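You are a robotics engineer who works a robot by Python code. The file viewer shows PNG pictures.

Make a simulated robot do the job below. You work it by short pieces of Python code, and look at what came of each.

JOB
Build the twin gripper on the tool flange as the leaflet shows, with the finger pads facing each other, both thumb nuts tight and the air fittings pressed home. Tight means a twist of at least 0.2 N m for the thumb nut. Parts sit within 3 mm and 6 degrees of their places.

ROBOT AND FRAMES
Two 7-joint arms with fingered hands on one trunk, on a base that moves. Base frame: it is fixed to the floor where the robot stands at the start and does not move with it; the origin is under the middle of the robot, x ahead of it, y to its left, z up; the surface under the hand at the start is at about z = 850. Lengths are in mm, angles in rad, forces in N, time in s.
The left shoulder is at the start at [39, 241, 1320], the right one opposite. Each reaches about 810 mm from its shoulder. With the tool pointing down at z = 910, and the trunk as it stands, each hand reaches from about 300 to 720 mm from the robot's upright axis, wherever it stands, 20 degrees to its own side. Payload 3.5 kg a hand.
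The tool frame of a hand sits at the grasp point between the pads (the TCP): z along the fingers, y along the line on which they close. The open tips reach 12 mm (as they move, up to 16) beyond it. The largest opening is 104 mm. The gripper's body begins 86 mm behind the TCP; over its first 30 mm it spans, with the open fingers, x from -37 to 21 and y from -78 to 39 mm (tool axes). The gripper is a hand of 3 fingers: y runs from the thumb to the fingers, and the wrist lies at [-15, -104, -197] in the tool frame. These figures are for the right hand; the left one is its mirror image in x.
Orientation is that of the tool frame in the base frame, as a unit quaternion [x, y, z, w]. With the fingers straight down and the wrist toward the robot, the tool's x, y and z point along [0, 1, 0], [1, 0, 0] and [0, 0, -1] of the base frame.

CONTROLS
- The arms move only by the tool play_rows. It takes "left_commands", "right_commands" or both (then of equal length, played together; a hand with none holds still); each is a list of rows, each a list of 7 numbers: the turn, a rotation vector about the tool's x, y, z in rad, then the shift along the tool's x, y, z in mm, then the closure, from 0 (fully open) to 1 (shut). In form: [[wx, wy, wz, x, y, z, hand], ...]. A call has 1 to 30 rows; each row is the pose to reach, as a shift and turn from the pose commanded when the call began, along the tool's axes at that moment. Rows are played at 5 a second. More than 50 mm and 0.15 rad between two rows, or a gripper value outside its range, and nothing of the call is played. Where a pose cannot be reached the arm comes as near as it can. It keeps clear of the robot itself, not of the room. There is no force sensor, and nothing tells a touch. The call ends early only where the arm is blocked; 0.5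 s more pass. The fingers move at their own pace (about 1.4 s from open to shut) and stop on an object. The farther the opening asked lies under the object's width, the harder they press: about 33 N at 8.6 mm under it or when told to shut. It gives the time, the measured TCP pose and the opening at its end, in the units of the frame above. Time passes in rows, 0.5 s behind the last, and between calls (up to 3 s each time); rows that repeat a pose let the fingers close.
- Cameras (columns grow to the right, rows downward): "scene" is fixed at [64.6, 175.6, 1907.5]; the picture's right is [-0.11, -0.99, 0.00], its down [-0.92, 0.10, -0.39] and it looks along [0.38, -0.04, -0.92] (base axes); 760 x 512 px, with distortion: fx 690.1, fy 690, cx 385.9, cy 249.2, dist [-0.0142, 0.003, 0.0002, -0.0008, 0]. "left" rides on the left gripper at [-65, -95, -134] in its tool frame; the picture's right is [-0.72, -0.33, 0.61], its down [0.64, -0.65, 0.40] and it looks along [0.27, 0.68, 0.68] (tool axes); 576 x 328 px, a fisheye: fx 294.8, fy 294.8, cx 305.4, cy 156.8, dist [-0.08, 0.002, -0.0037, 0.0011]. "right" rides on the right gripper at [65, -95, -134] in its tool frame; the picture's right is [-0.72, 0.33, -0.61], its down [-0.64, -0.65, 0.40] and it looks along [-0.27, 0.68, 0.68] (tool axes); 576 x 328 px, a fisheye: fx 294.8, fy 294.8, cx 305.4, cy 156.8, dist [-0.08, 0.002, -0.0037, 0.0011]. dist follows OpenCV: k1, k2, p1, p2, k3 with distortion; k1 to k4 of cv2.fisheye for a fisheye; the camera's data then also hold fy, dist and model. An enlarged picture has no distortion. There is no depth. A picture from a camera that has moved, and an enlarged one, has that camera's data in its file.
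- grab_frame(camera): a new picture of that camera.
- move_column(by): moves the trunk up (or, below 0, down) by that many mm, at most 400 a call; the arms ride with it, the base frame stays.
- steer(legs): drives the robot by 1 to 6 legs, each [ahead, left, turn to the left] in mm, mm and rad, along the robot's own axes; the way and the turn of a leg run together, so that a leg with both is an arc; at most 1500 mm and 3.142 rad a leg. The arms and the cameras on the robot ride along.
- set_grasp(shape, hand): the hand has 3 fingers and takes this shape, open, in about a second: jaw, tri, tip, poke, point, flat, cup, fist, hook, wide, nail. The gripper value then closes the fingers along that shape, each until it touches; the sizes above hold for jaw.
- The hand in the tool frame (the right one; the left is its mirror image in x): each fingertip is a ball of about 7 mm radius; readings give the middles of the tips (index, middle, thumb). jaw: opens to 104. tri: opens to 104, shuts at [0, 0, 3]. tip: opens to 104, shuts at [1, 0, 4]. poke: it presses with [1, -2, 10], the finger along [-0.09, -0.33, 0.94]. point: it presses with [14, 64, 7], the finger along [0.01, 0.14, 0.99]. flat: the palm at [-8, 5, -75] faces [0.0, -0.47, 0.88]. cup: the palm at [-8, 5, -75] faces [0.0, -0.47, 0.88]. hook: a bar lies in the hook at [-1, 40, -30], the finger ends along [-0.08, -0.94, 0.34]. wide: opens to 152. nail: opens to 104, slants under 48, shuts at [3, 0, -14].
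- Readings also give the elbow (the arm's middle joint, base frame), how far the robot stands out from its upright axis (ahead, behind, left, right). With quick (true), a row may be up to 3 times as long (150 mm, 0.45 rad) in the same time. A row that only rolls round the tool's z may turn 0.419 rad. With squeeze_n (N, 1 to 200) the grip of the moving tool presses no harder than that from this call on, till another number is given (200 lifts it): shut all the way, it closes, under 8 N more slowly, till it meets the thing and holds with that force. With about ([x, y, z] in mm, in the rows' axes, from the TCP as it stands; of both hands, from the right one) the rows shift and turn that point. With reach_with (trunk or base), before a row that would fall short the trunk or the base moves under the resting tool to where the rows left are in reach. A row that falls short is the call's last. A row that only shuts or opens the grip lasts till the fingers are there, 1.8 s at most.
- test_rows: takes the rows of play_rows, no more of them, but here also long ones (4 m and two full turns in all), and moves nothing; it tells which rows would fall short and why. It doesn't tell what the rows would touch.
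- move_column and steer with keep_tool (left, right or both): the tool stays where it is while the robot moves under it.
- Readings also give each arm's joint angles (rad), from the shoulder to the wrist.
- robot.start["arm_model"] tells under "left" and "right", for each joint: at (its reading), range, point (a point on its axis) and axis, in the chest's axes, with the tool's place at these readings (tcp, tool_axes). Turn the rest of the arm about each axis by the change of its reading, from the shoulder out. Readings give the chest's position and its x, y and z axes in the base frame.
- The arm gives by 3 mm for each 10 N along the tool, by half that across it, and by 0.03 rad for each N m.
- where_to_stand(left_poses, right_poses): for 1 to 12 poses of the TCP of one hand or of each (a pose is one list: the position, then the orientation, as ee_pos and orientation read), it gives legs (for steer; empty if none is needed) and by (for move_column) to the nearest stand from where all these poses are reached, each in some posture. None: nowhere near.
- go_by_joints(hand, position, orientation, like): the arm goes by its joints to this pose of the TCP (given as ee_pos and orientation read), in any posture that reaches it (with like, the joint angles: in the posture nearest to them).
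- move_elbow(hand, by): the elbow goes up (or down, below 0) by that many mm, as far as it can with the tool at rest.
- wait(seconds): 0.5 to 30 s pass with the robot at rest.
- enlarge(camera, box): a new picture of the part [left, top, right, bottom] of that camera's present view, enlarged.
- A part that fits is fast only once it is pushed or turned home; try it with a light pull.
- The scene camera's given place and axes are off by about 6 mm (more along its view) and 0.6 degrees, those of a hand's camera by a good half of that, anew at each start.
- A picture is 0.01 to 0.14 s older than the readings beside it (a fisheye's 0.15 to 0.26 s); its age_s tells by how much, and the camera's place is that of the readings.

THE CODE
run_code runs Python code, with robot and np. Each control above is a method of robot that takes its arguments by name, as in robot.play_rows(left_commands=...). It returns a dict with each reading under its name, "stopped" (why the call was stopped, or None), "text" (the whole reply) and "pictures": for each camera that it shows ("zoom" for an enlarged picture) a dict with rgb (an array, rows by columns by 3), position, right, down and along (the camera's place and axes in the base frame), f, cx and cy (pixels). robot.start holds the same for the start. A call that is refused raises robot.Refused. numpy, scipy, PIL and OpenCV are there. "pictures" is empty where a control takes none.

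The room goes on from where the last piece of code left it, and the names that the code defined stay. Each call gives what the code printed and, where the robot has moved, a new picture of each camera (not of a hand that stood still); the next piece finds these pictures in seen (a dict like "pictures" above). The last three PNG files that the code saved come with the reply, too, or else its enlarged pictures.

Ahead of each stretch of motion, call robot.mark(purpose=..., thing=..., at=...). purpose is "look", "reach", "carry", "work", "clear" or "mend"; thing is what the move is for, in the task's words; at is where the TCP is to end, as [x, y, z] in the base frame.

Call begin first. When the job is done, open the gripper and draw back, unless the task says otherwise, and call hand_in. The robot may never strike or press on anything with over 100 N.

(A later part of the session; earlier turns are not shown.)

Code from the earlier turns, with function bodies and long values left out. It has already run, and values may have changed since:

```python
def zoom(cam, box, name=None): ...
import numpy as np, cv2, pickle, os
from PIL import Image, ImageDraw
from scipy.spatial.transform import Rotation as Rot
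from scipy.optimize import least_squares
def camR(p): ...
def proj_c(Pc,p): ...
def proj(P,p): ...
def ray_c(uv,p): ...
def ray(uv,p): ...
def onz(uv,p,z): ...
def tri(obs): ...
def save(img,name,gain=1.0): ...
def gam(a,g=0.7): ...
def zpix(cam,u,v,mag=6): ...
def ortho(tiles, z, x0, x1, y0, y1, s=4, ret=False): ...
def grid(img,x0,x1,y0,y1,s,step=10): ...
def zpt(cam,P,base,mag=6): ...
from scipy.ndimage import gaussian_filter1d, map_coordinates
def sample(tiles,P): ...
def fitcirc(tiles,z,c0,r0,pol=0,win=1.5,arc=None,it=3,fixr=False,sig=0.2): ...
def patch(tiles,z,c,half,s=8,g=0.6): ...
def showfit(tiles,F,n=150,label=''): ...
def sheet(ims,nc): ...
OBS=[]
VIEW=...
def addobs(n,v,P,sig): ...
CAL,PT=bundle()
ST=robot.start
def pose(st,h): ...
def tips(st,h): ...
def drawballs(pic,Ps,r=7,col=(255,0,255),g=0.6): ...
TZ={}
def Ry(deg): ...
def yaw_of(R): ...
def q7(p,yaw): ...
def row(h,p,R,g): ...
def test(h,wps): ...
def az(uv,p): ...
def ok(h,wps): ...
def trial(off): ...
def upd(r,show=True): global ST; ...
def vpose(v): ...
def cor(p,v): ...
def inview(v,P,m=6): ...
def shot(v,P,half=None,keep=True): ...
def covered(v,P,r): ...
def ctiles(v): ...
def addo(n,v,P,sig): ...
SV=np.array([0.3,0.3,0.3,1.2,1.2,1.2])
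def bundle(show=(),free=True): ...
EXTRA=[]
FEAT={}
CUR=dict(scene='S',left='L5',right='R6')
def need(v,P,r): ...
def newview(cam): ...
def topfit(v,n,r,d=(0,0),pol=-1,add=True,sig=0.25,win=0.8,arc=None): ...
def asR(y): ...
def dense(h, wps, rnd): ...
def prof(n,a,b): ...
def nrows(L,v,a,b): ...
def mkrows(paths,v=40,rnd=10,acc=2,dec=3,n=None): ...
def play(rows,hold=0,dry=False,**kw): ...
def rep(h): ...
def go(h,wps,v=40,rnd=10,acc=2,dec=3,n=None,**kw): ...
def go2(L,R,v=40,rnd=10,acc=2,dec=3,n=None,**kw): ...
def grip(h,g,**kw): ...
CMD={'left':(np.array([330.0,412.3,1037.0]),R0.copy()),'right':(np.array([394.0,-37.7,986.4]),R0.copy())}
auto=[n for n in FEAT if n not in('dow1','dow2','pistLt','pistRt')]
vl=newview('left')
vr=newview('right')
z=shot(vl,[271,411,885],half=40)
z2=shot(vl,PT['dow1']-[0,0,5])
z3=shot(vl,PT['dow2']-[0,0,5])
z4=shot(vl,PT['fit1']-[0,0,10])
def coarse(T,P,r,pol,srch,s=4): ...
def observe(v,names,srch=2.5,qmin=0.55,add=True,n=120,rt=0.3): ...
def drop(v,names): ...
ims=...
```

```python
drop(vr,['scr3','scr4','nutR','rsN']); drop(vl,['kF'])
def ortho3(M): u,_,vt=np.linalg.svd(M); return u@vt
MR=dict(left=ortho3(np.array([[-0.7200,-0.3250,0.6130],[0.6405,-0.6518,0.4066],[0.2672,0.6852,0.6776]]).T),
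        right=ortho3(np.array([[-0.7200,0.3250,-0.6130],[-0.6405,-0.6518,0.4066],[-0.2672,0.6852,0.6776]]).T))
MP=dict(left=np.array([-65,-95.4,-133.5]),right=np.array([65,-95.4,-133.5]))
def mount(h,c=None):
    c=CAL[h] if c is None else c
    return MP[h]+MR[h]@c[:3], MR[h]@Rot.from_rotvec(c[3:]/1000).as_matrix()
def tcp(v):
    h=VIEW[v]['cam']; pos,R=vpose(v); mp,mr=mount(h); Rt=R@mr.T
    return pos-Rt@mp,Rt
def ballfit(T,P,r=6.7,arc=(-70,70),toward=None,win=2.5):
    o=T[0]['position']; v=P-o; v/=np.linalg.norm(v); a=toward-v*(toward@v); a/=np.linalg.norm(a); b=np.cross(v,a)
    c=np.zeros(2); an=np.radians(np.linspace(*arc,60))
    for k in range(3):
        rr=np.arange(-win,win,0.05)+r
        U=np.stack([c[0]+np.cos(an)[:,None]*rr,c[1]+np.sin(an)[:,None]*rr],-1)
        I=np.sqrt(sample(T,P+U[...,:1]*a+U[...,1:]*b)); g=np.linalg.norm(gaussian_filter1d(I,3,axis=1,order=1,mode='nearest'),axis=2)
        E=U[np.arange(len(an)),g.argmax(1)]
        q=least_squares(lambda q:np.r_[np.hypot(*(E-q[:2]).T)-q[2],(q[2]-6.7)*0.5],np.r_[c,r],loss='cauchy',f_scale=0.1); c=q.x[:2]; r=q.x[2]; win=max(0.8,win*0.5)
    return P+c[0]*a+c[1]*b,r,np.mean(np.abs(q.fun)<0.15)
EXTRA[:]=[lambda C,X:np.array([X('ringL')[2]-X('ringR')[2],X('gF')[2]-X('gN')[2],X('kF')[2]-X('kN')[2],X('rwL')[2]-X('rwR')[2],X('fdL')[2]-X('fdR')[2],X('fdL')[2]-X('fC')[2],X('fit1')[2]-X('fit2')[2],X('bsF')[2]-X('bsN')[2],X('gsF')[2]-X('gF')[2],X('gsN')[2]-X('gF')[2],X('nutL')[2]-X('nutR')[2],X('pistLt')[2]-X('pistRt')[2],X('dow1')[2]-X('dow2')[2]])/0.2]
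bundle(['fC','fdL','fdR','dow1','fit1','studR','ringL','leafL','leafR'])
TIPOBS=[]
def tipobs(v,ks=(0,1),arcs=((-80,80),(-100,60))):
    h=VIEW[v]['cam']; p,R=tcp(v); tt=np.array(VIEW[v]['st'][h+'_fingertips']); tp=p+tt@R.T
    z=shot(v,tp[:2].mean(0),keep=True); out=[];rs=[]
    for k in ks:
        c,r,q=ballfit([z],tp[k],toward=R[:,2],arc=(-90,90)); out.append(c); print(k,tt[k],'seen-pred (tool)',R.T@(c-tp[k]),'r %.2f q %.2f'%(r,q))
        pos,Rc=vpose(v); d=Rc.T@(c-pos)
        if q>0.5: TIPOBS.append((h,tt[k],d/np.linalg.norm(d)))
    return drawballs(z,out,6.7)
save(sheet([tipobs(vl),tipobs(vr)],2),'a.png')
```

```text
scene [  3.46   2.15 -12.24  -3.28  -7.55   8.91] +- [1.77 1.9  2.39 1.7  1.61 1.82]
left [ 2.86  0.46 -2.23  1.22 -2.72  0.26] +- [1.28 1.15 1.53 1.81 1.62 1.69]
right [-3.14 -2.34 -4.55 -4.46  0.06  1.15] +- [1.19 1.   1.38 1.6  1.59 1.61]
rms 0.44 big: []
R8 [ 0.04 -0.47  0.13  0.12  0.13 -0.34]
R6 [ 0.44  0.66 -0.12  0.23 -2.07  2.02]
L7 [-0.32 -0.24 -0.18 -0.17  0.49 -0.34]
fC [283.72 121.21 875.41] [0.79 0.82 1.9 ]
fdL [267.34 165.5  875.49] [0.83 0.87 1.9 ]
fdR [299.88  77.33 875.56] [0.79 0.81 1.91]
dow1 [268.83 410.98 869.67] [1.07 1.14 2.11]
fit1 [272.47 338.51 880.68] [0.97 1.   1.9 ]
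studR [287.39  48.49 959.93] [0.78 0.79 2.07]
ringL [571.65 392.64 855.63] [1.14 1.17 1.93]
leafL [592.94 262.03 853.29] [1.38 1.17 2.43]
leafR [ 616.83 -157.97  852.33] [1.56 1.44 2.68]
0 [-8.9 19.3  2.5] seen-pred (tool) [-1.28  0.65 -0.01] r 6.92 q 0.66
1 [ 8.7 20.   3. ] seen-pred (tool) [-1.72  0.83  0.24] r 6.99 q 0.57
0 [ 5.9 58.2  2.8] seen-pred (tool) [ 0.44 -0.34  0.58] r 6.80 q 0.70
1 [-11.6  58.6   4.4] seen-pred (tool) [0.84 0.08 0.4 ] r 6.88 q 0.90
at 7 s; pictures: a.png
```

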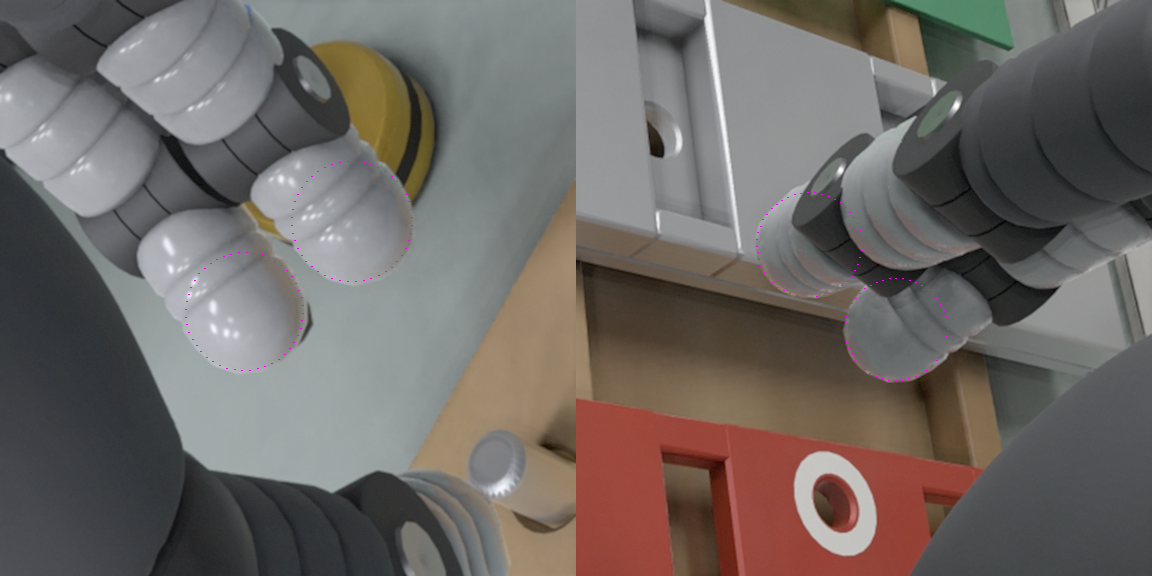

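```python
def tipres(C,X):
    r=[]
    for h,t,d in TIPOBS:
        mp,mr=mount(h,C[h]); r.append(np.cross(mr.T@(t-mp),d)/0.55)
    return np.ravel(r)
EXTRA.append(tipres)
# start view of the left tips
VIEW['L']['st']={k:x for k,x in robot.start.items() if k not in('pictures','arm_model')}
p,R=tcp('L'); tt=np.array(robot.start['left_fingertips']); tp=p+tt@R.T; z=cor(TZ['left',0],'L')
for k in (0,1):
    c,r,q=ballfit([z],tp[k],toward=R[:,2],arc=(-90,90)); print(k,R.T@(c-tp[k]),r,q)
    pos,Rc=vpose('L'); d=Rc.T@(c-pos)
    if q>0.5: TIPOBS.append(('left',tt[k],d/np.linalg.norm(d)))
bundle(['fC','fdL','fdR','dow1','fit1','studR','ringL','leafL','leafR'])
def gpatch(v,P,half=8,n=320,g=0.7,circ=(),step=1,lab=''):
    need(v,P,half); s=n/(2*half); im=Image.fromarray(patch(ctiles(v),P[2],P,half,s,g)).resize((n,n)); d=ImageDraw.Draw(im)
    for k in np.arange(-int(half/step),int(half/step)+1)*step:
        u=(half-k)*s; L=10 if k==0 else 4
        d.line([(u,0),(u,L)],fill=(255,255,0)); d.line([(0,u),(L,u)],fill=(255,255,0))
    d.line([(n/2-4,n/2),(n/2+4,n/2)],fill=(255,0,0)); d.line([(n/2,n/2-4),(n/2,n/2+4)],fill=(255,0,0))
    for r in circ:
        for a in np.linspace(0,2*np.pi,36,endpoint=False):
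            u=(half+r*np.cos(a))*s; w=(half+r*np.sin(a))*s; d.point([(u,w),(u+1,w)],fill=(255,0,255))
    d.text((12,n-12),f'{v} {lab}',fill=(255,255,0)); return np.array(im)
save(sheet([gpatch(v,PT[n],circ=(2.5,4),lab=n) for n in ['dow1','dow2'] for v in ['S','L','L5','L7']],4),'a.png')
```

```text
0 [-1.73  0.52  0.19] 6.861368671897594 0.8524590163934426
1 [-0.57 -0.2   0.55] 6.868542553696657 0.9344262295081968
scene [  3.19   2.63 -15.48  -2.9   -7.54   8.59] +- [1.69 1.77 1.27 1.66 1.57 1.42]
left [ 2.07  1.35 -3.53  1.33 -3.07 -0.15] +- [0.43 0.45 1.04 1.72 1.57 1.37]
right [-2.62 -2.29 -5.74 -4.23  0.18  0.94] +- [0.46 0.44 0.85 1.46 1.5  1.33]
rms 0.44 big: []
R8 [-0.19 -0.32 -0.07  0.01  0.59  0.  ]
R6 [ 0.46  0.74 -0.24  0.29 -1.99  2.11]
L7 [-0.6  -0.46 -0.32 -0.34  0.93 -0.67]
fC [283.04 121.41 875.65] [0.66 0.45 0.93]
fdL [266.61 165.81 875.73] [0.68 0.49 0.94]
fdR [299.25  77.42 875.8 ] [0.68 0.47 0.95]
dow1 [268.03 411.87 869.89] [0.86 0.64 1.33]
fit1 [271.69 339.24 881.1 ] [0.78 0.51 1.  ]
studR [286.72  48.52 960.41] [0.67 0.49 1.3 ]
ringL [571.6  393.59 855.96] [1.01 0.6  0.94]
leafL [592.99 262.67 853.64] [1.32 0.76 1.73]
leafR [ 617.05 -158.36  852.79] [1.53 1.24 2.04]
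at 7 s; pictures: a.png
```

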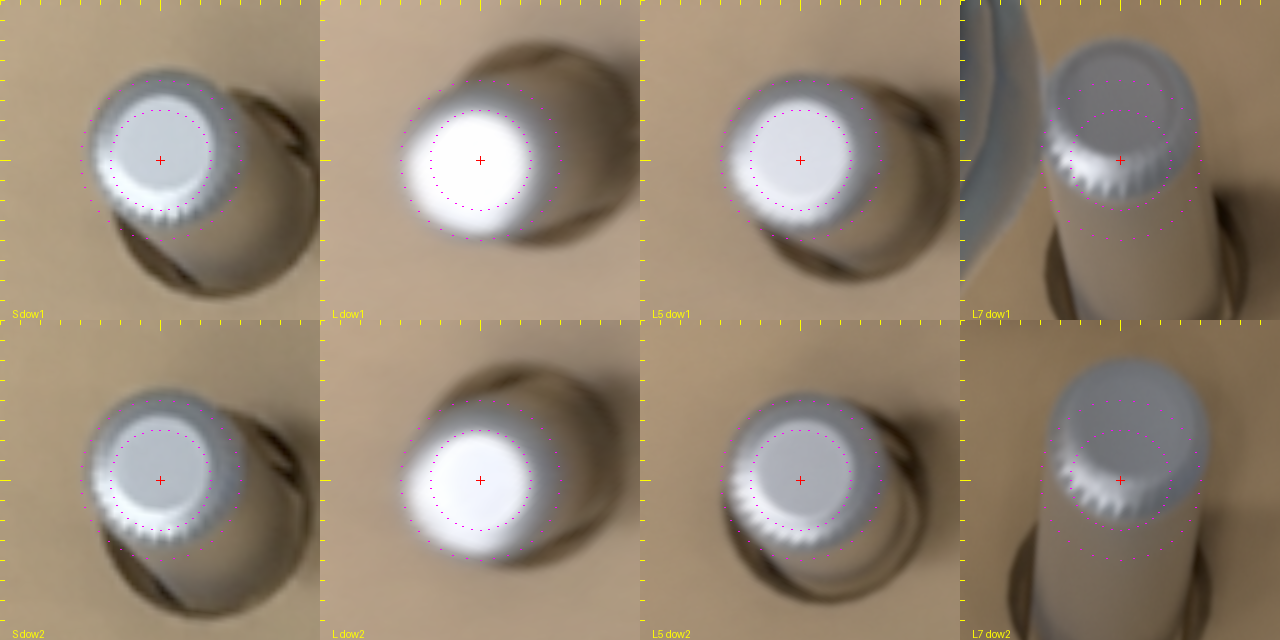

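```python
def man(n,P,d,sig=0.2):
    P=np.array(P,float)
    if n not in PT: PT[n]=P.copy()
    for v,(dx,dy) in d.items(): addo(n,v,P+[dx,dy,0],sig)
d1=PT['dow1'].copy(); d2=PT['dow2'].copy()
man('dow1',d1,dict(S=(0.9,-0.15),L=(0,-0.05),L5=(0.4,-0.1),L7=(3.0,0.2)))
man('dow2',d2,dict(S=(0.85,-0.15),L=(0,-0.15),L5=(0.6,-0.2),L7=(2.85,-0.3)))
man('hh1',d1,dict(S=(-1.65,-2.95),L=(0.85,-3.0),L5=(-1,-2.65),L7=(-5.5,-1.35)),0.3)
man('hh2',d2,dict(S=(-1.65,-2.2),L=(0.75,-2.1),L5=(-1,-1.25),L7=(-5.6,0.55)),0.3)
bundle(['fC','fdL','fdR','dow1','dow2','hh1','hh2','fit1','studR','ringL','pistLt'])
print(tcp(vl)[0],CMD['left'][0],Rot.from_matrix(tcp(vl)[1]@CMD['left'][1].T).as_rotvec()*1000)
print(tcp(vr)[0],CMD['right'][0],Rot.from_matrix(tcp(vr)[1]@CMD['right'][1].T).as_rotvec()*1000)
z=shot(vl,PT['hh1']+[-15,15,-5]); save(z,'a.png'); 
```

```text
scene [  2.29   1.83 -15.61  -3.62  -6.84   8.99] +- [1.67 1.73 1.25 1.61 1.55 1.4 ]
left [ 2.    1.42 -3.12  1.68 -2.78 -0.09] +- [0.42 0.44 1.02 1.7  1.55 1.36]
right [-2.64 -2.46 -5.84 -4.8   0.13  1.21] +- [0.46 0.43 0.84 1.45 1.5  1.33]
rms 0.38 big: []
R8 [-0.2  -0.27 -0.09  0.29  0.65  0.01]
R6 [ 0.45  0.78 -0.23  0.28 -1.87  2.1 ]
L7 [-0.4  -0.7  -0.71 -0.97  1.08 -0.1 ]
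fC [283.02 121.64 875.68] [0.66 0.44 0.91]
fdL [266.65 166.07 875.76] [0.68 0.48 0.92]
fdR [299.19  77.64 875.84] [0.68 0.46 0.94]
dow1 [268.42 411.19 873.25] [0.85 0.56 1.01]
dow2 [270.28 375.19 873.21] [0.82 0.52 1.01]
hh1 [268.35 411.25 861.19] [0.87 0.58 1.18]
hh2 [270.18 375.28 861.33] [0.83 0.54 1.14]
fit1 [271.8  339.39 881.15] [0.78 0.5  0.96]
studR [286.69  48.75 960.52] [0.66 0.48 1.29]
ringL [571.61 393.56 856.08] [1.   0.59 0.93]
pistLt [339.14 392.23 878.75] [0.85 0.55 1.09]
[269.89 412.46 899.35] [271. 411. 900.] [3.98 1.96 2.41]
[400.18 -70.91 934.77] [400. -70. 935.] [-5.04 -1.09  3.  ]
at 7 s; pictures: a.png
```

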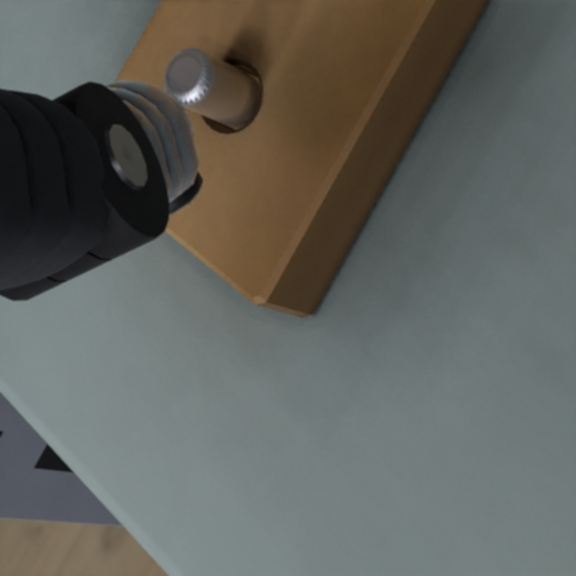

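```python
P=onz((260,300),z,861.2); print(P)
for zz in [846,848,850,852]: print(zz,proj([P[0],P[1],zz],z))
OFF={h:CMD[h][0]-tcp(CUR[h])[0] for h in ['left','right']}; print(OFF)
def aim(h,P,yaw,t=(0,0,0)):
    # command position that brings tool point t to P
    return np.array(P,float)-asR(yaw)@np.array(t,float)+OFF[h]
tg=aim('left',[268.4,411.2,872.4],-23,(0,2,0))
robot.mark(purpose='reach',thing='first dowel',at=list(map(float,tg)))
r=go('left',[([tg[0],tg[1],888],None,0.76),(tg,None,0.8)],v=10,rnd=4)
vl=newview('left'); ims=observe(vl,['fit1','fit2','bdN','bsN'])
z=shot(vl,PT['dow1'],half=30); p,R=tcp(vl); print(p)
save(sheet([drawballs(z,p+np.array(ST['left_fingertips'])@R.T),sheet(ims,2)],2),'a.png')
```

```text
[247.61 430.3  861.2 ]
846 [[315.48 315.8 ]]
848 [[308.51 313.81]]
850 [[301.45 311.8 ]]
852 [[294.29 309.76]]
{'left': array([ 1.11, -1.46,  0.65]), 'right': array([-0.18,  0.91,  0.23])}
t=8.5 left pos [267.7 411.3 876.1] err [0.03 0.78 3.05] rot err mrad [ 3.31 -5.    2.75] yaw -23.0 gap 18.6 
   tips [[-9.1, 16.2, 3.6], [8.6, 17.2, 4.0], [0.5, -14.5, 2.0]] elbow [-96.5, 499.8, 1014.8] q [-0.422, 0.747, 0.471, 2.299, 1.016, -1.204, -0.192] chest [-26.9, 45.5, 1212.0]
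[266.65 410.82 874.25]
at 8 s; pictures: scene, left, a.png
```

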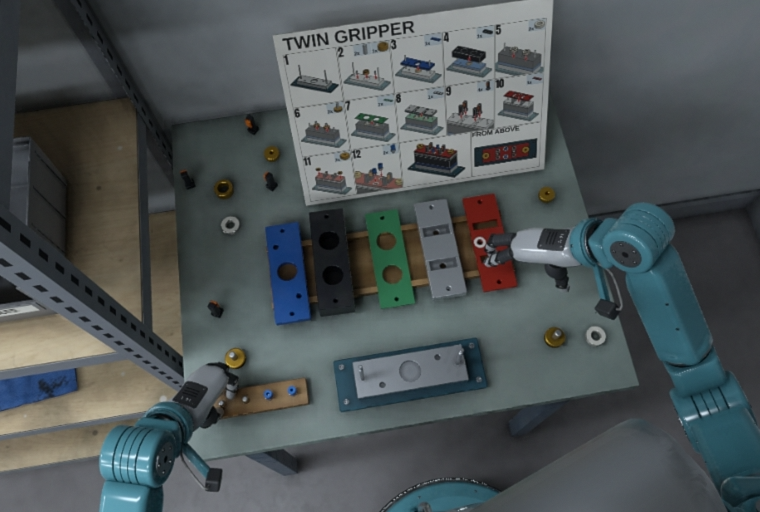

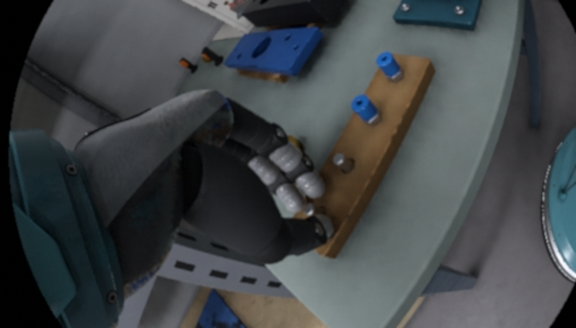

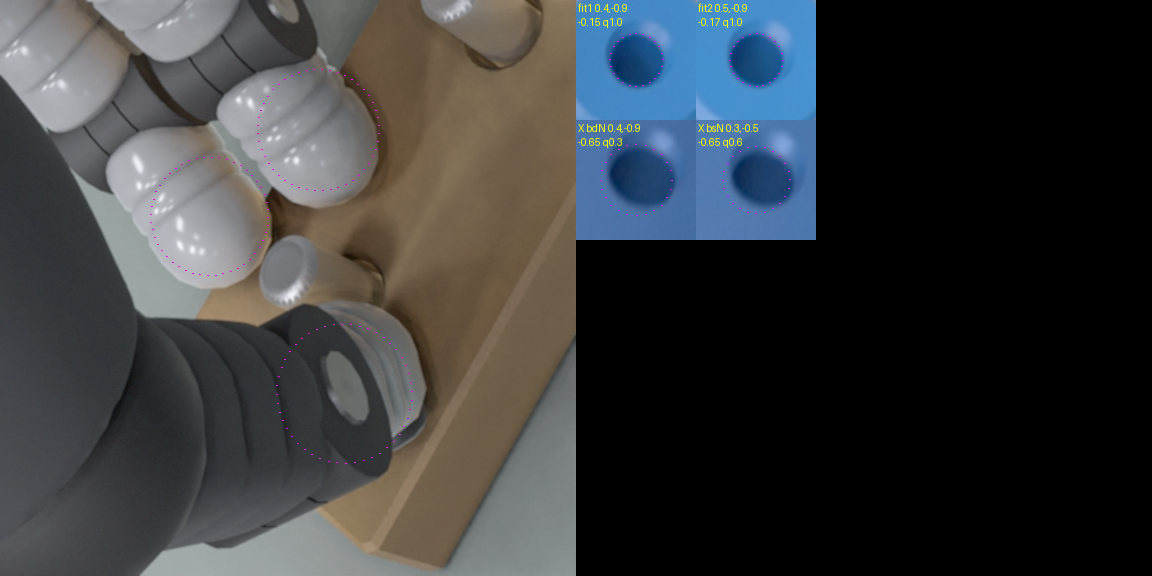

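```python
r=robot.grab_frame(camera='left'); print(r.keys()); print(r['text'])
print(VIEW[vl]['pos'], r['pictures']['left']['position'], r['pictures']['left']['age_s'], seen['left']['position'])
save(sheet([gpatch(vl,PT[n],circ=c,lab=n) for n,c in [('dow1',(2.5,)),('dow2',(2.5,)),('hh2',(5,)),('hh1',(5,))]],4),'a.png')
e=shot('S',PT['dow1'],keep=False); save(gam(e['rgb']),'b.png')
```

```text
dict_keys(['stopped', 'text', 'taken', 'pictures'])
taken
[ 153.1  387.3 1007.3] [ 153.1  387.3 1007.3] 0.2 [ 153.1  387.3 1007.3]
at 8 s; pictures: a.png, b.png
```

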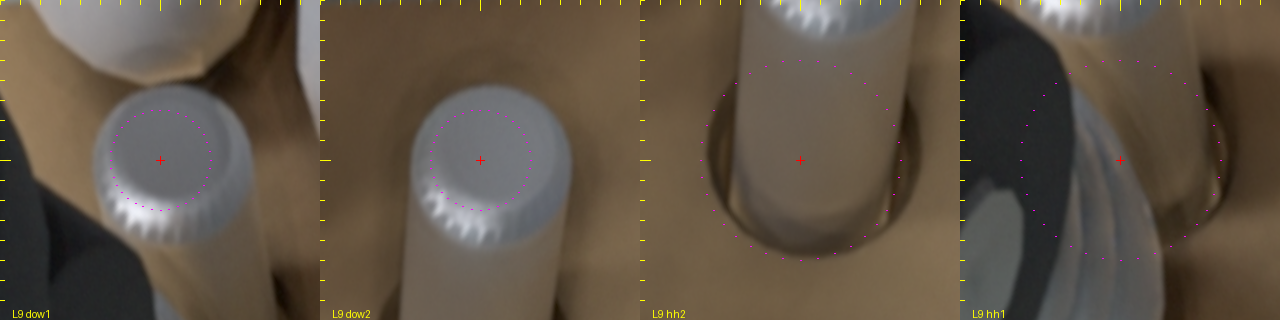

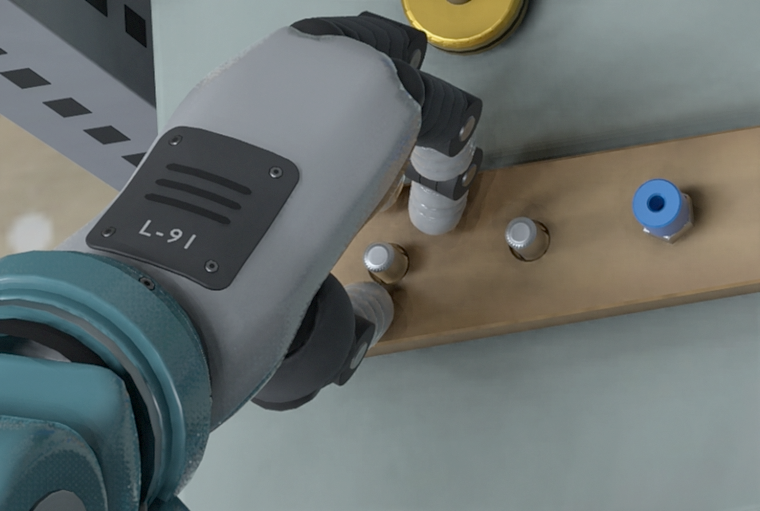

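```python
man('dow1',PT['dow1'],{vl:(0.65,-0.6)}); man('dow2',PT['dow2'],{vl:(0.7,-0.55)}); man('hh2',PT['hh2'],{vl:(0.4,-0.65)},0.3)
bundle(['dow1','hh1'])
p,R=tcp(vl); print('tcp',p,Rot.from_matrix(R@CMD['left'][1].T).as_rotvec()*1000, tcp('L7')[0])
tp=p+np.array(ST['left_fingertips'])@R.T
z=shot(vl,PT['dow1'],half=30,keep=False); e=shot('S',PT['dow1'],keep=False)
c1,r1,q1=ballfit([z],tp[0],toward=R[:,2]-R[:,1]*0.5,arc=(-90,90)); c2,r2,q2=ballfit([e],tp[0],toward=np.array([-1,0,0.]),arc=(-90,90))
X,res=tri([(proj(c1,z)[0],z),(proj(c2,e)[0],e)]); print(X,res,r1,q1,r2,q2,R.T@(X-p))
c3,r3,q3=ballfit([z],tp[2],toward=R[:,2]+R[:,1]*1.5-R[:,0],arc=(-50,50)); c4,r4,q4=ballfit([e],tp[2],toward=np.array([0.7,-0.7,0.]),arc=(-60,60))
X2,res=tri([(proj(c3,z)[0],z),(proj(c4,e)[0],e)]); print(X2,res,r3,q3,r4,q4,R.T@(X2-p))
save(sheet([drawballs(z,[X,X2],6.9),cv2.resize(drawballs(e,[X,X2],6.9)[100:400,250:550],(576,576),interpolation=cv2.INTER_CUBIC)],2),'a.png')
```

```text
scene [  2.35   1.77 -15.39  -3.73  -6.84   8.81] +- [1.66 1.71 1.22 1.59 1.55 1.34]
left [ 2.03  1.39 -3.24  1.5  -2.81 -0.27] +- [0.42 0.44 1.   1.68 1.54 1.32]
right [-2.6  -2.47 -5.95 -4.74  0.03  1.05] +- [0.46 0.43 0.83 1.44 1.49 1.28]
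rms 0.38 big: []
R8 [-0.19 -0.2  -0.05  0.39  0.62  0.07]
L9 [-0.06  0.32 -0.21  0.2   0.25  0.51]
L7 [-0.33 -0.86 -0.61 -1.06  0.91 -0.37]
dow1 [268.28 410.93 873.68] [0.82 0.49 0.91]
hh1 [268.22 411.01 861.56] [0.84 0.52 1.11]
tcp [266.54 411.23 874.02] [ 4.54 -2.86  3.92] [270.   412.26 899.47]
[280.46 398.11 865.78] [0.41 0.41] 6.939853388999234 0.9344262295081968 6.864443433165886 0.8852459016393442 [-6.75 17.91  8.22]
[252.64 415.86 874.06] [1.71 1.71] 6.67706117264166 0.8852459016393442 7.473026925115122 0.6065573770491803 [ -1.11 -14.61  -0.06]
at 8 s; pictures: a.png
```

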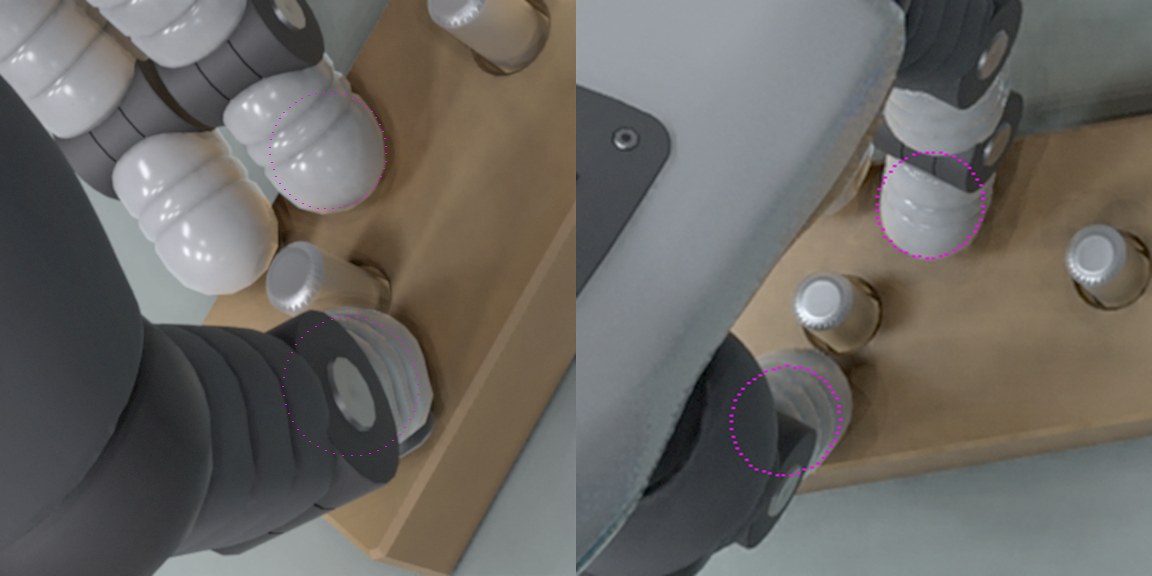

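```python
p0,Rc=CMD['left']; p1=p0+[0,0.3,2.0]
r=play({'left':[(p1,Rc,0.8),(p1,Rc,1.0)]},squeeze_n=15)
vl=newview('left'); ims=observe(vl,['fit1','fit2'])
z=shot(vl,PT['dow1'],half=30,keep=False); p,R=tcp(vl); print(p); e=shot('S',PT['dow1'],keep=False)
tp=p+np.array(ST['left_fingertips'])@R.T
save(sheet([drawballs(z,tp),cv2.resize(drawballs(e,tp)[100:400,250:550],(576,576),interpolation=cv2.INTER_CUBIC)],2),'a.png')
```

```text
t=9.4 left pos [267.6 410.  875.2] err [-0.07 -0.82  0.15] rot err mrad [ 2.77 -0.56  5.52] yaw -23.0 gap 1.4 
   tips [[-8.3, 7.5, 4.8], [8.5, 9.1, 3.9], [0.8, -14.5, 4.4]] elbow [-93.3, 502.3, 1014.6] q [-0.421, 0.752, 0.473, 2.302, 1.018, -1.213, -0.185] chest [-27.3, 45.7, 1212.0]
[267.48 412.29 877.05]
at 9 s; pictures: scene, left, a.png
```

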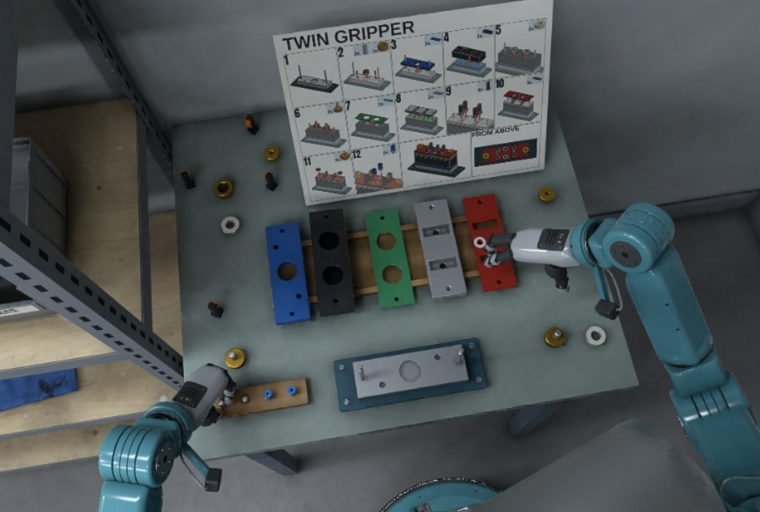

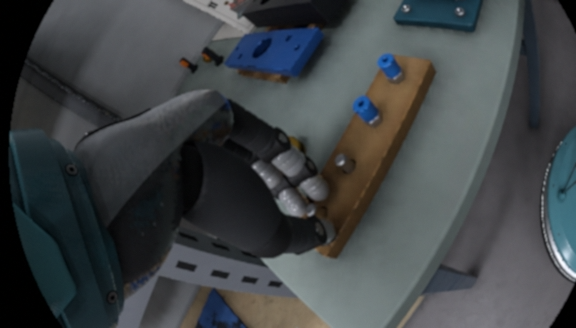

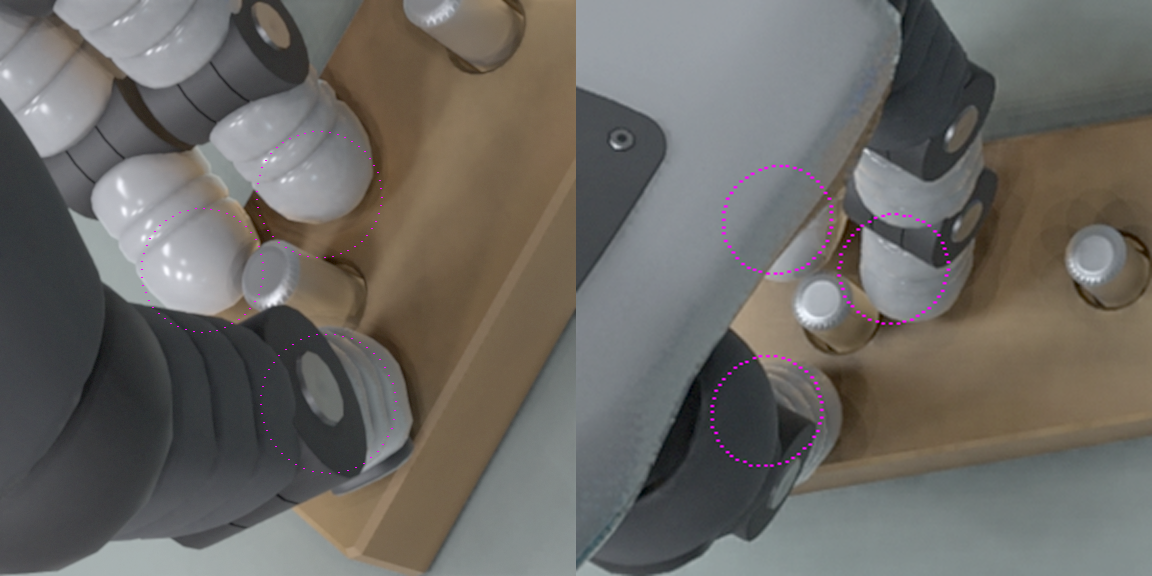

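```python
print(r['text'])
vl=newview('left'); ims=observe(vl,['fit1','fit2']); print(VIEW[vl]['pos'],VIEW[vl]['base']['age_s'])
z=shot(vl,PT['dow1'],half=30,keep=False); p,R=tcp(vl); print(p); e=shot('S',PT['dow1'],keep=False)
tp=p+np.array(ST['left_fingertips'])@R.T
save(sheet([drawballs(z,tp),cv2.resize(drawballs(e,tp)[100:400,250:550],(576,576),interpolation=cv2.INTER_CUBIC)],2),'a.png')
save(sheet([gpatch(vl,PT[n],circ=c,lab=n) for n,c in [('dow1',(2.5,)),('dow2',(2.5,)),('hh2',(5,)),('fit1',(2,))]],4),'b.png')
```

```text
time: 9.4
left_ee_pos: [267.6, 410.0, 875.2]
left_orientation: [0.832, 0.554, 0.001, -0.001]
left_finger_gap: 1.4
left_shape: tri
left_fingertips: [[-8.3, 7.5, 4.8], [8.5, 9.1, 3.9], [0.8, -14.5, 4.4]]
left_joint angles: [-0.421, 0.752, 0.473, 2.302, 1.018, -1.213, -0.185]
left_elbow: [-93.3, 502.3, 1014.6]
right_ee_pos: [400.5, -68.8, 935.8]
right_orientation: [0.258, 0.966, -0.002, 0.001]
right_finger_gap: 103.4
right_shape: jaw
right_fingertips: [[5.9, 58.2, 2.8], [-11.6, 58.6, 4.4], [-0.2, -58.4, 2.3]]
right_joint angles: [0.642, 0.302, -0.342, 1.936, 0.853, -1.688, -0.367]
right_elbow: [159.5, -275.4, 970.8]
left joints allow a turn about the tool's z of: [3.665, -1.92]
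trunk travel left (down, up): [-305.0, 449.0]
robot x, y, heading: [-76.8, 47.2, -0.001]
stands out: [526.0, 240.0, 527.0, 386.0]
chest position: [-27.3, 45.7, 1212.0]
chest axes: [[0.9925, 0.0003, -0.1222], [-0.0002, 1.0, 0.0002], [0.1222, -0.0002, 0.9925]]
[ 154.6  388.4 1010.6] 0.181
[267.48 412.29 877.05]
at 9 s; pictures: a.png, b.png
```

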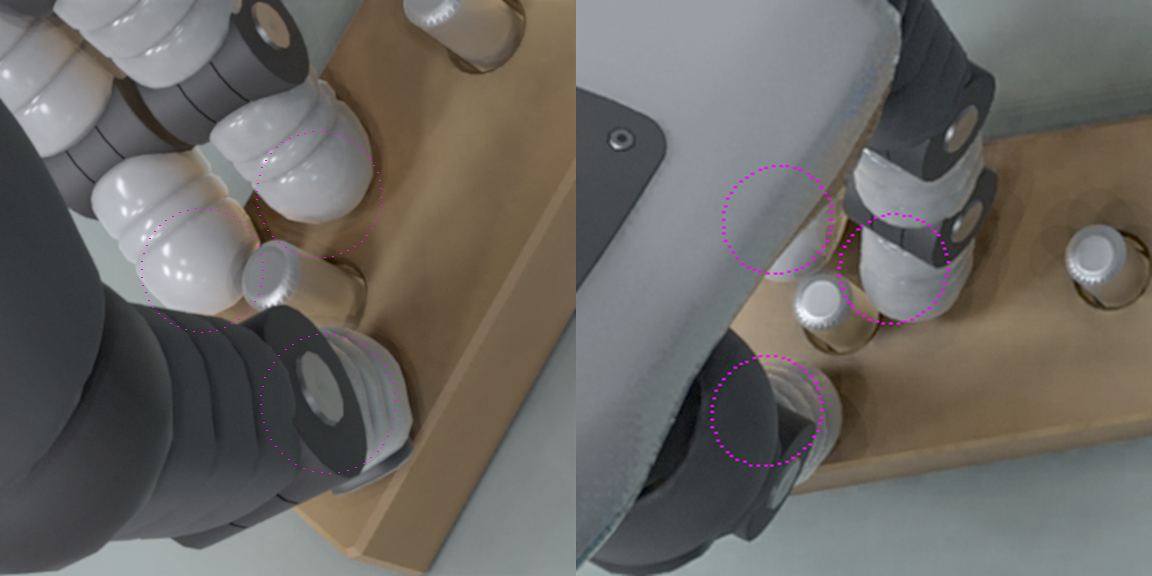

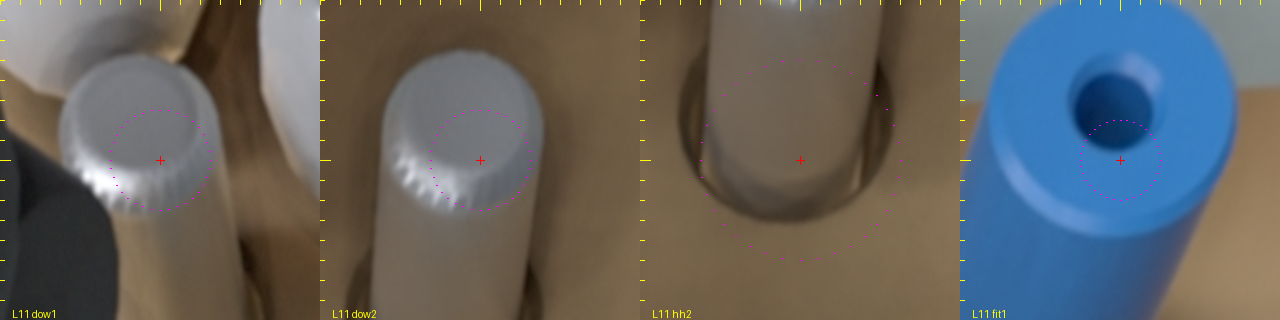

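```python
robot.mark(purpose='reach',thing='first dowel',at=[267,411,877])
p0,Rc=CMD['left']; p1=p0+[0,0,1.5]
r=play({'left':[(p1,Rc,1.0),(p1,Rc,1.0)]})
def loc(h,names=(),manual=None,srch=3):
    v=newview(h); ims=observe(v,names,srch=srch); return v,ims
def locfit(v,prior=None):
    # pose correction of one view against the fixed points
    O=[o for o in OBS if o[1]==v]; V=VIEW[v]
    def f(e):
        V['e']=e; pos,R=vpose(v)
        r=np.ravel([np.cross(R.T@(PT[n]-pos),d)/np.hypot(s,0.1) for n,_,d,s in O])
        return np.r_[r,e/SV]
    q=least_squares(f,np.zeros(6),loss='soft_l1',f_scale=2); V['e']=q.x
    p,R=tcp(v); h=V['cam']
    print(v,len(O),'pts rms %.2f'%np.sqrt(np.mean(q.fun[:-6]**2)*1.5),'e',q.x,'tcp',p,'tcp-cmd',p-CMD[h][0],'rot',Rot.from_matrix(R@CMD[h][1].T).as_rotvec()*1000)
    return p,R
SV[:]=[0.8,0.8,0.8,1.8,1.8,1.8]
vl,ims=loc('left',['fit1','fit2']); p,R=locfit(vl)
z=shot(vl,PT['dow1'],half=30,keep=False); e=shot('S',PT['dow1'],keep=False)
tp=p+np.array(ST['left_fingertips'])@R.T
save(sheet([drawballs(z,tp),cv2.resize(drawballs(e,tp)[100:400,250:550],(576,576),interpolation=cv2.INTER_CUBIC)],2),'a.png')
```

```text
t=10.4 left pos [265.  411.8 875.2] err [-2.67  0.98 -1.35] rot err mrad [1.67 1.1  5.52] yaw -23.0 gap 0.2 
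   tips [[-6.4, -1.0, 2.4], [8.9, -0.2, 1.1], [1.7, -2.7, 0.9]] elbow [-96.4, 501.7, 1016.4] q [-0.428, 0.749, 0.476, 2.302, 1.018, -1.211, -0.19] chest [-27.3, 46.2, 1211.9]
L12 2 pts rms 0.21 e [-0.63  0.41 -1.07  0.6   0.98  0.07] tcp [263.65 412.78 874.7 ] tcp-cmd [-4.01  1.96 -1.84] rot [6.16 5.03 2.56]
at 10 s; pictures: scene, a.png
```

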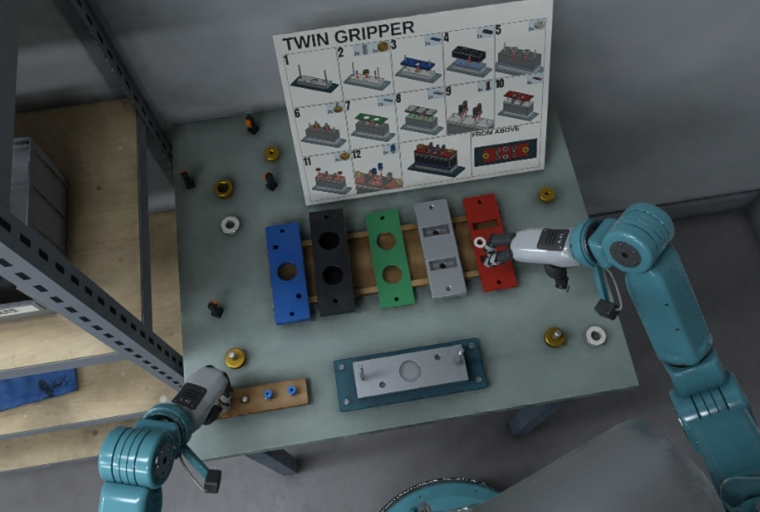

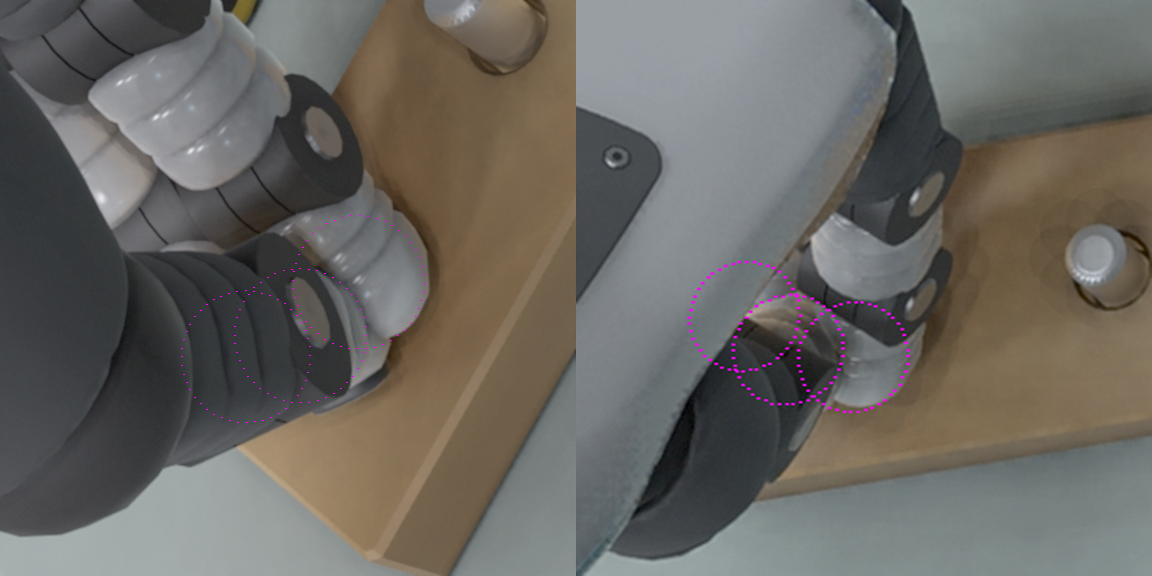

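```python
e=shot('S',PT['dow1'],keep=False); u=proj(PT['dow1'],e)[0].astype(int)
a=cv2.resize(drawballs(e,[PT['dow1']],2.5,g=0.5)[u[1]-80:u[1]+80,u[0]-80:u[0]+80],(720,720),interpolation=cv2.INTER_CUBIC)
z=shot(vl,PT['dow1'],keep=False); u=proj(PT['dow1'],z)[0].astype(int)
b=cv2.resize(drawballs(z,[PT['dow1'],PT['hh1']],2.5,g=0.5)[u[1]-200:u[1]+200,u[0]-200:u[0]+200],(720,720),interpolation=cv2.INTER_CUBIC)
save(sheet([a,b],2),'a.png')
vr=newview('right'); print(inview(vr,PT['dow1']),proj(PT['dow1'],VIEW[vr]['base']))
e=shot('S',PT['dow1'],half=130,keep=False); save(gam(e['rgb']),'b.png')
```

```text
False [[203.17 -64.71]]
at 10 s; pictures: a.png, b.png
```

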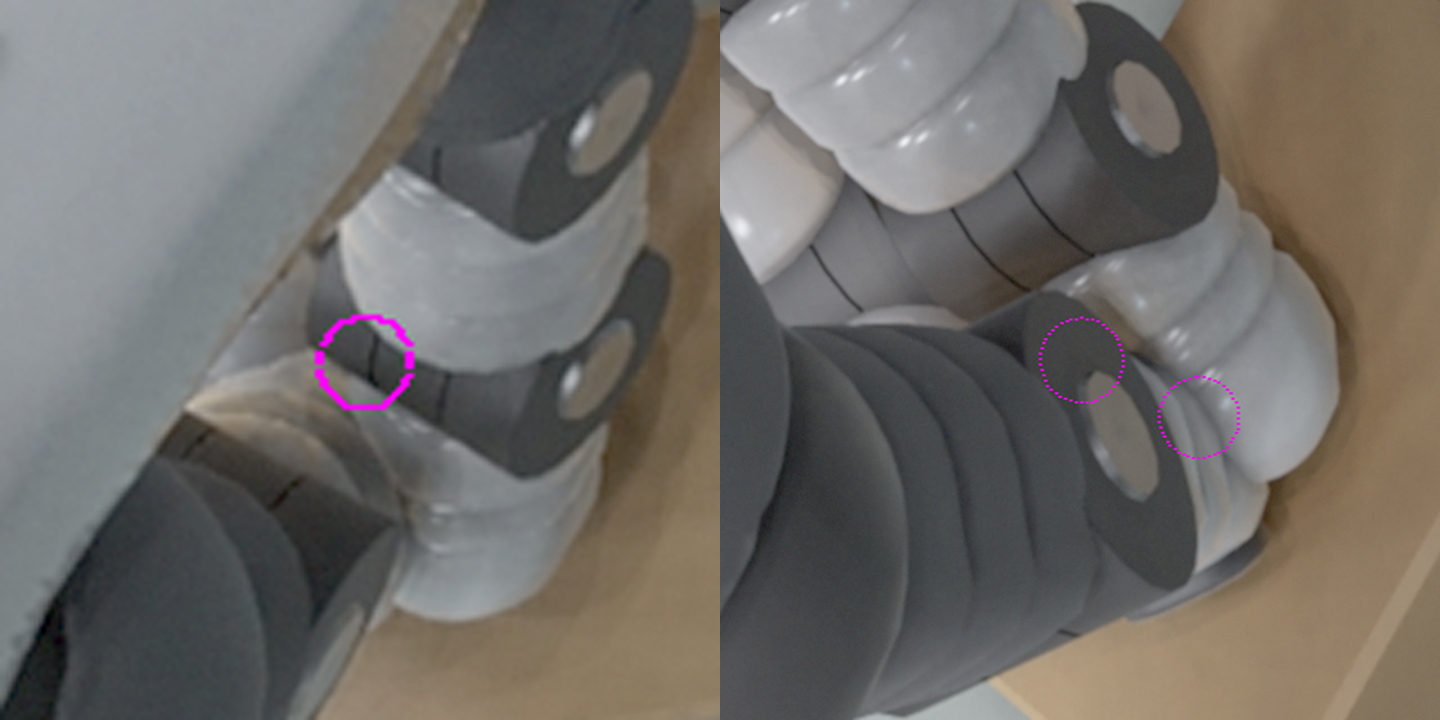

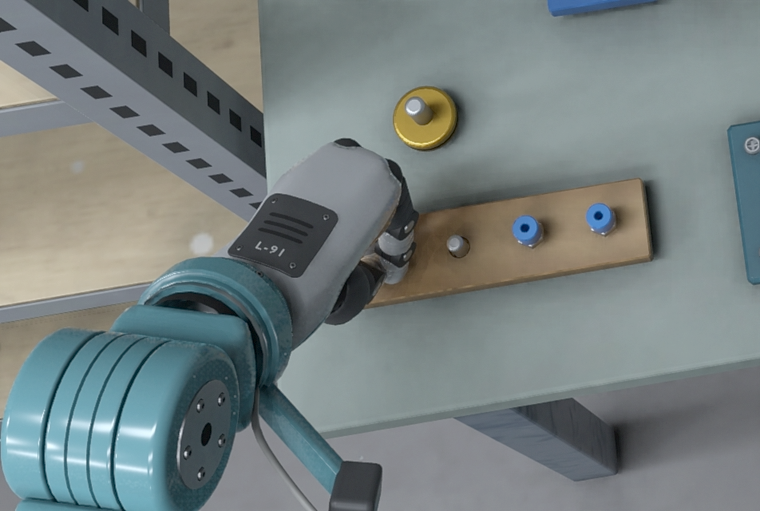

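```python
robot.mark(purpose='mend',thing='first dowel (regrip with a fingertip pinch)',at=[267,411,895])
p0,Rc=CMD['left']
r=play({'left':[(p0,Rc,0.72),(p0+[0,0,5],Rc,0.72),(p0+[0,0,14],Rc,0.72),(p0+[0,0,20],Rc,0.72)]})
vl,ims=loc('left',['fit1','fit2']); p,R=locfit(vl)
z=shot(vl,PT['dow1']+[0,0,8],half=35,keep=False); e=shot('S',PT['dow1'],keep=False)
tp=p+np.array(ST['left_fingertips'])@R.T
save(sheet([drawballs(z,tp),cv2.resize(drawballs(e,tp)[100:400,250:550],(576,576),interpolation=cv2.INTER_CUBIC)],2),'a.png')
save(sheet([gpatch(vl,PT[n],circ=c,lab=n) for n,c in [('dow1',(2.5,)),('dow2',(2.5,)),('hh1',(5,)),('hh2',(5,))]],4),'b.png')
```

```text
t=12.1 left pos [267.9 410.9 896.1] err [ 0.23  0.08 -0.45] rot err mrad [ 1.1  -1.67  5.52] yaw -23.0 gap 30.2 
   tips [[-8.2, 21.3, 4.5], [9.6, 21.2, 3.7], [0.1, -22.4, 3.4]] elbow [-89.8, 508.6, 1018.8] q [-0.415, 0.778, 0.518, 2.339, 1.054, -1.255, -0.15] chest [-26.6, 45.9, 1211.9]
numpy/_core/fromnumeric.py:3860: RuntimeWarning: Mean of empty slice.
  return _methods._mean(a, axis=axis, dtype=dtype,
numpy/_core/_methods.py:144: RuntimeWarning: invalid value encountered in scalar divide
  ret = ret.dtype.type(ret / rcount)
L14 0 pts rms nan e [0. 0. 0. 0. 0. 0.] tcp [267.1  411.46 895.97] tcp-cmd [-0.57  0.63 -0.57] rot [3.46 0.94 3.85]
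at 12 s; pictures: scene, left, a.png, b.png
```

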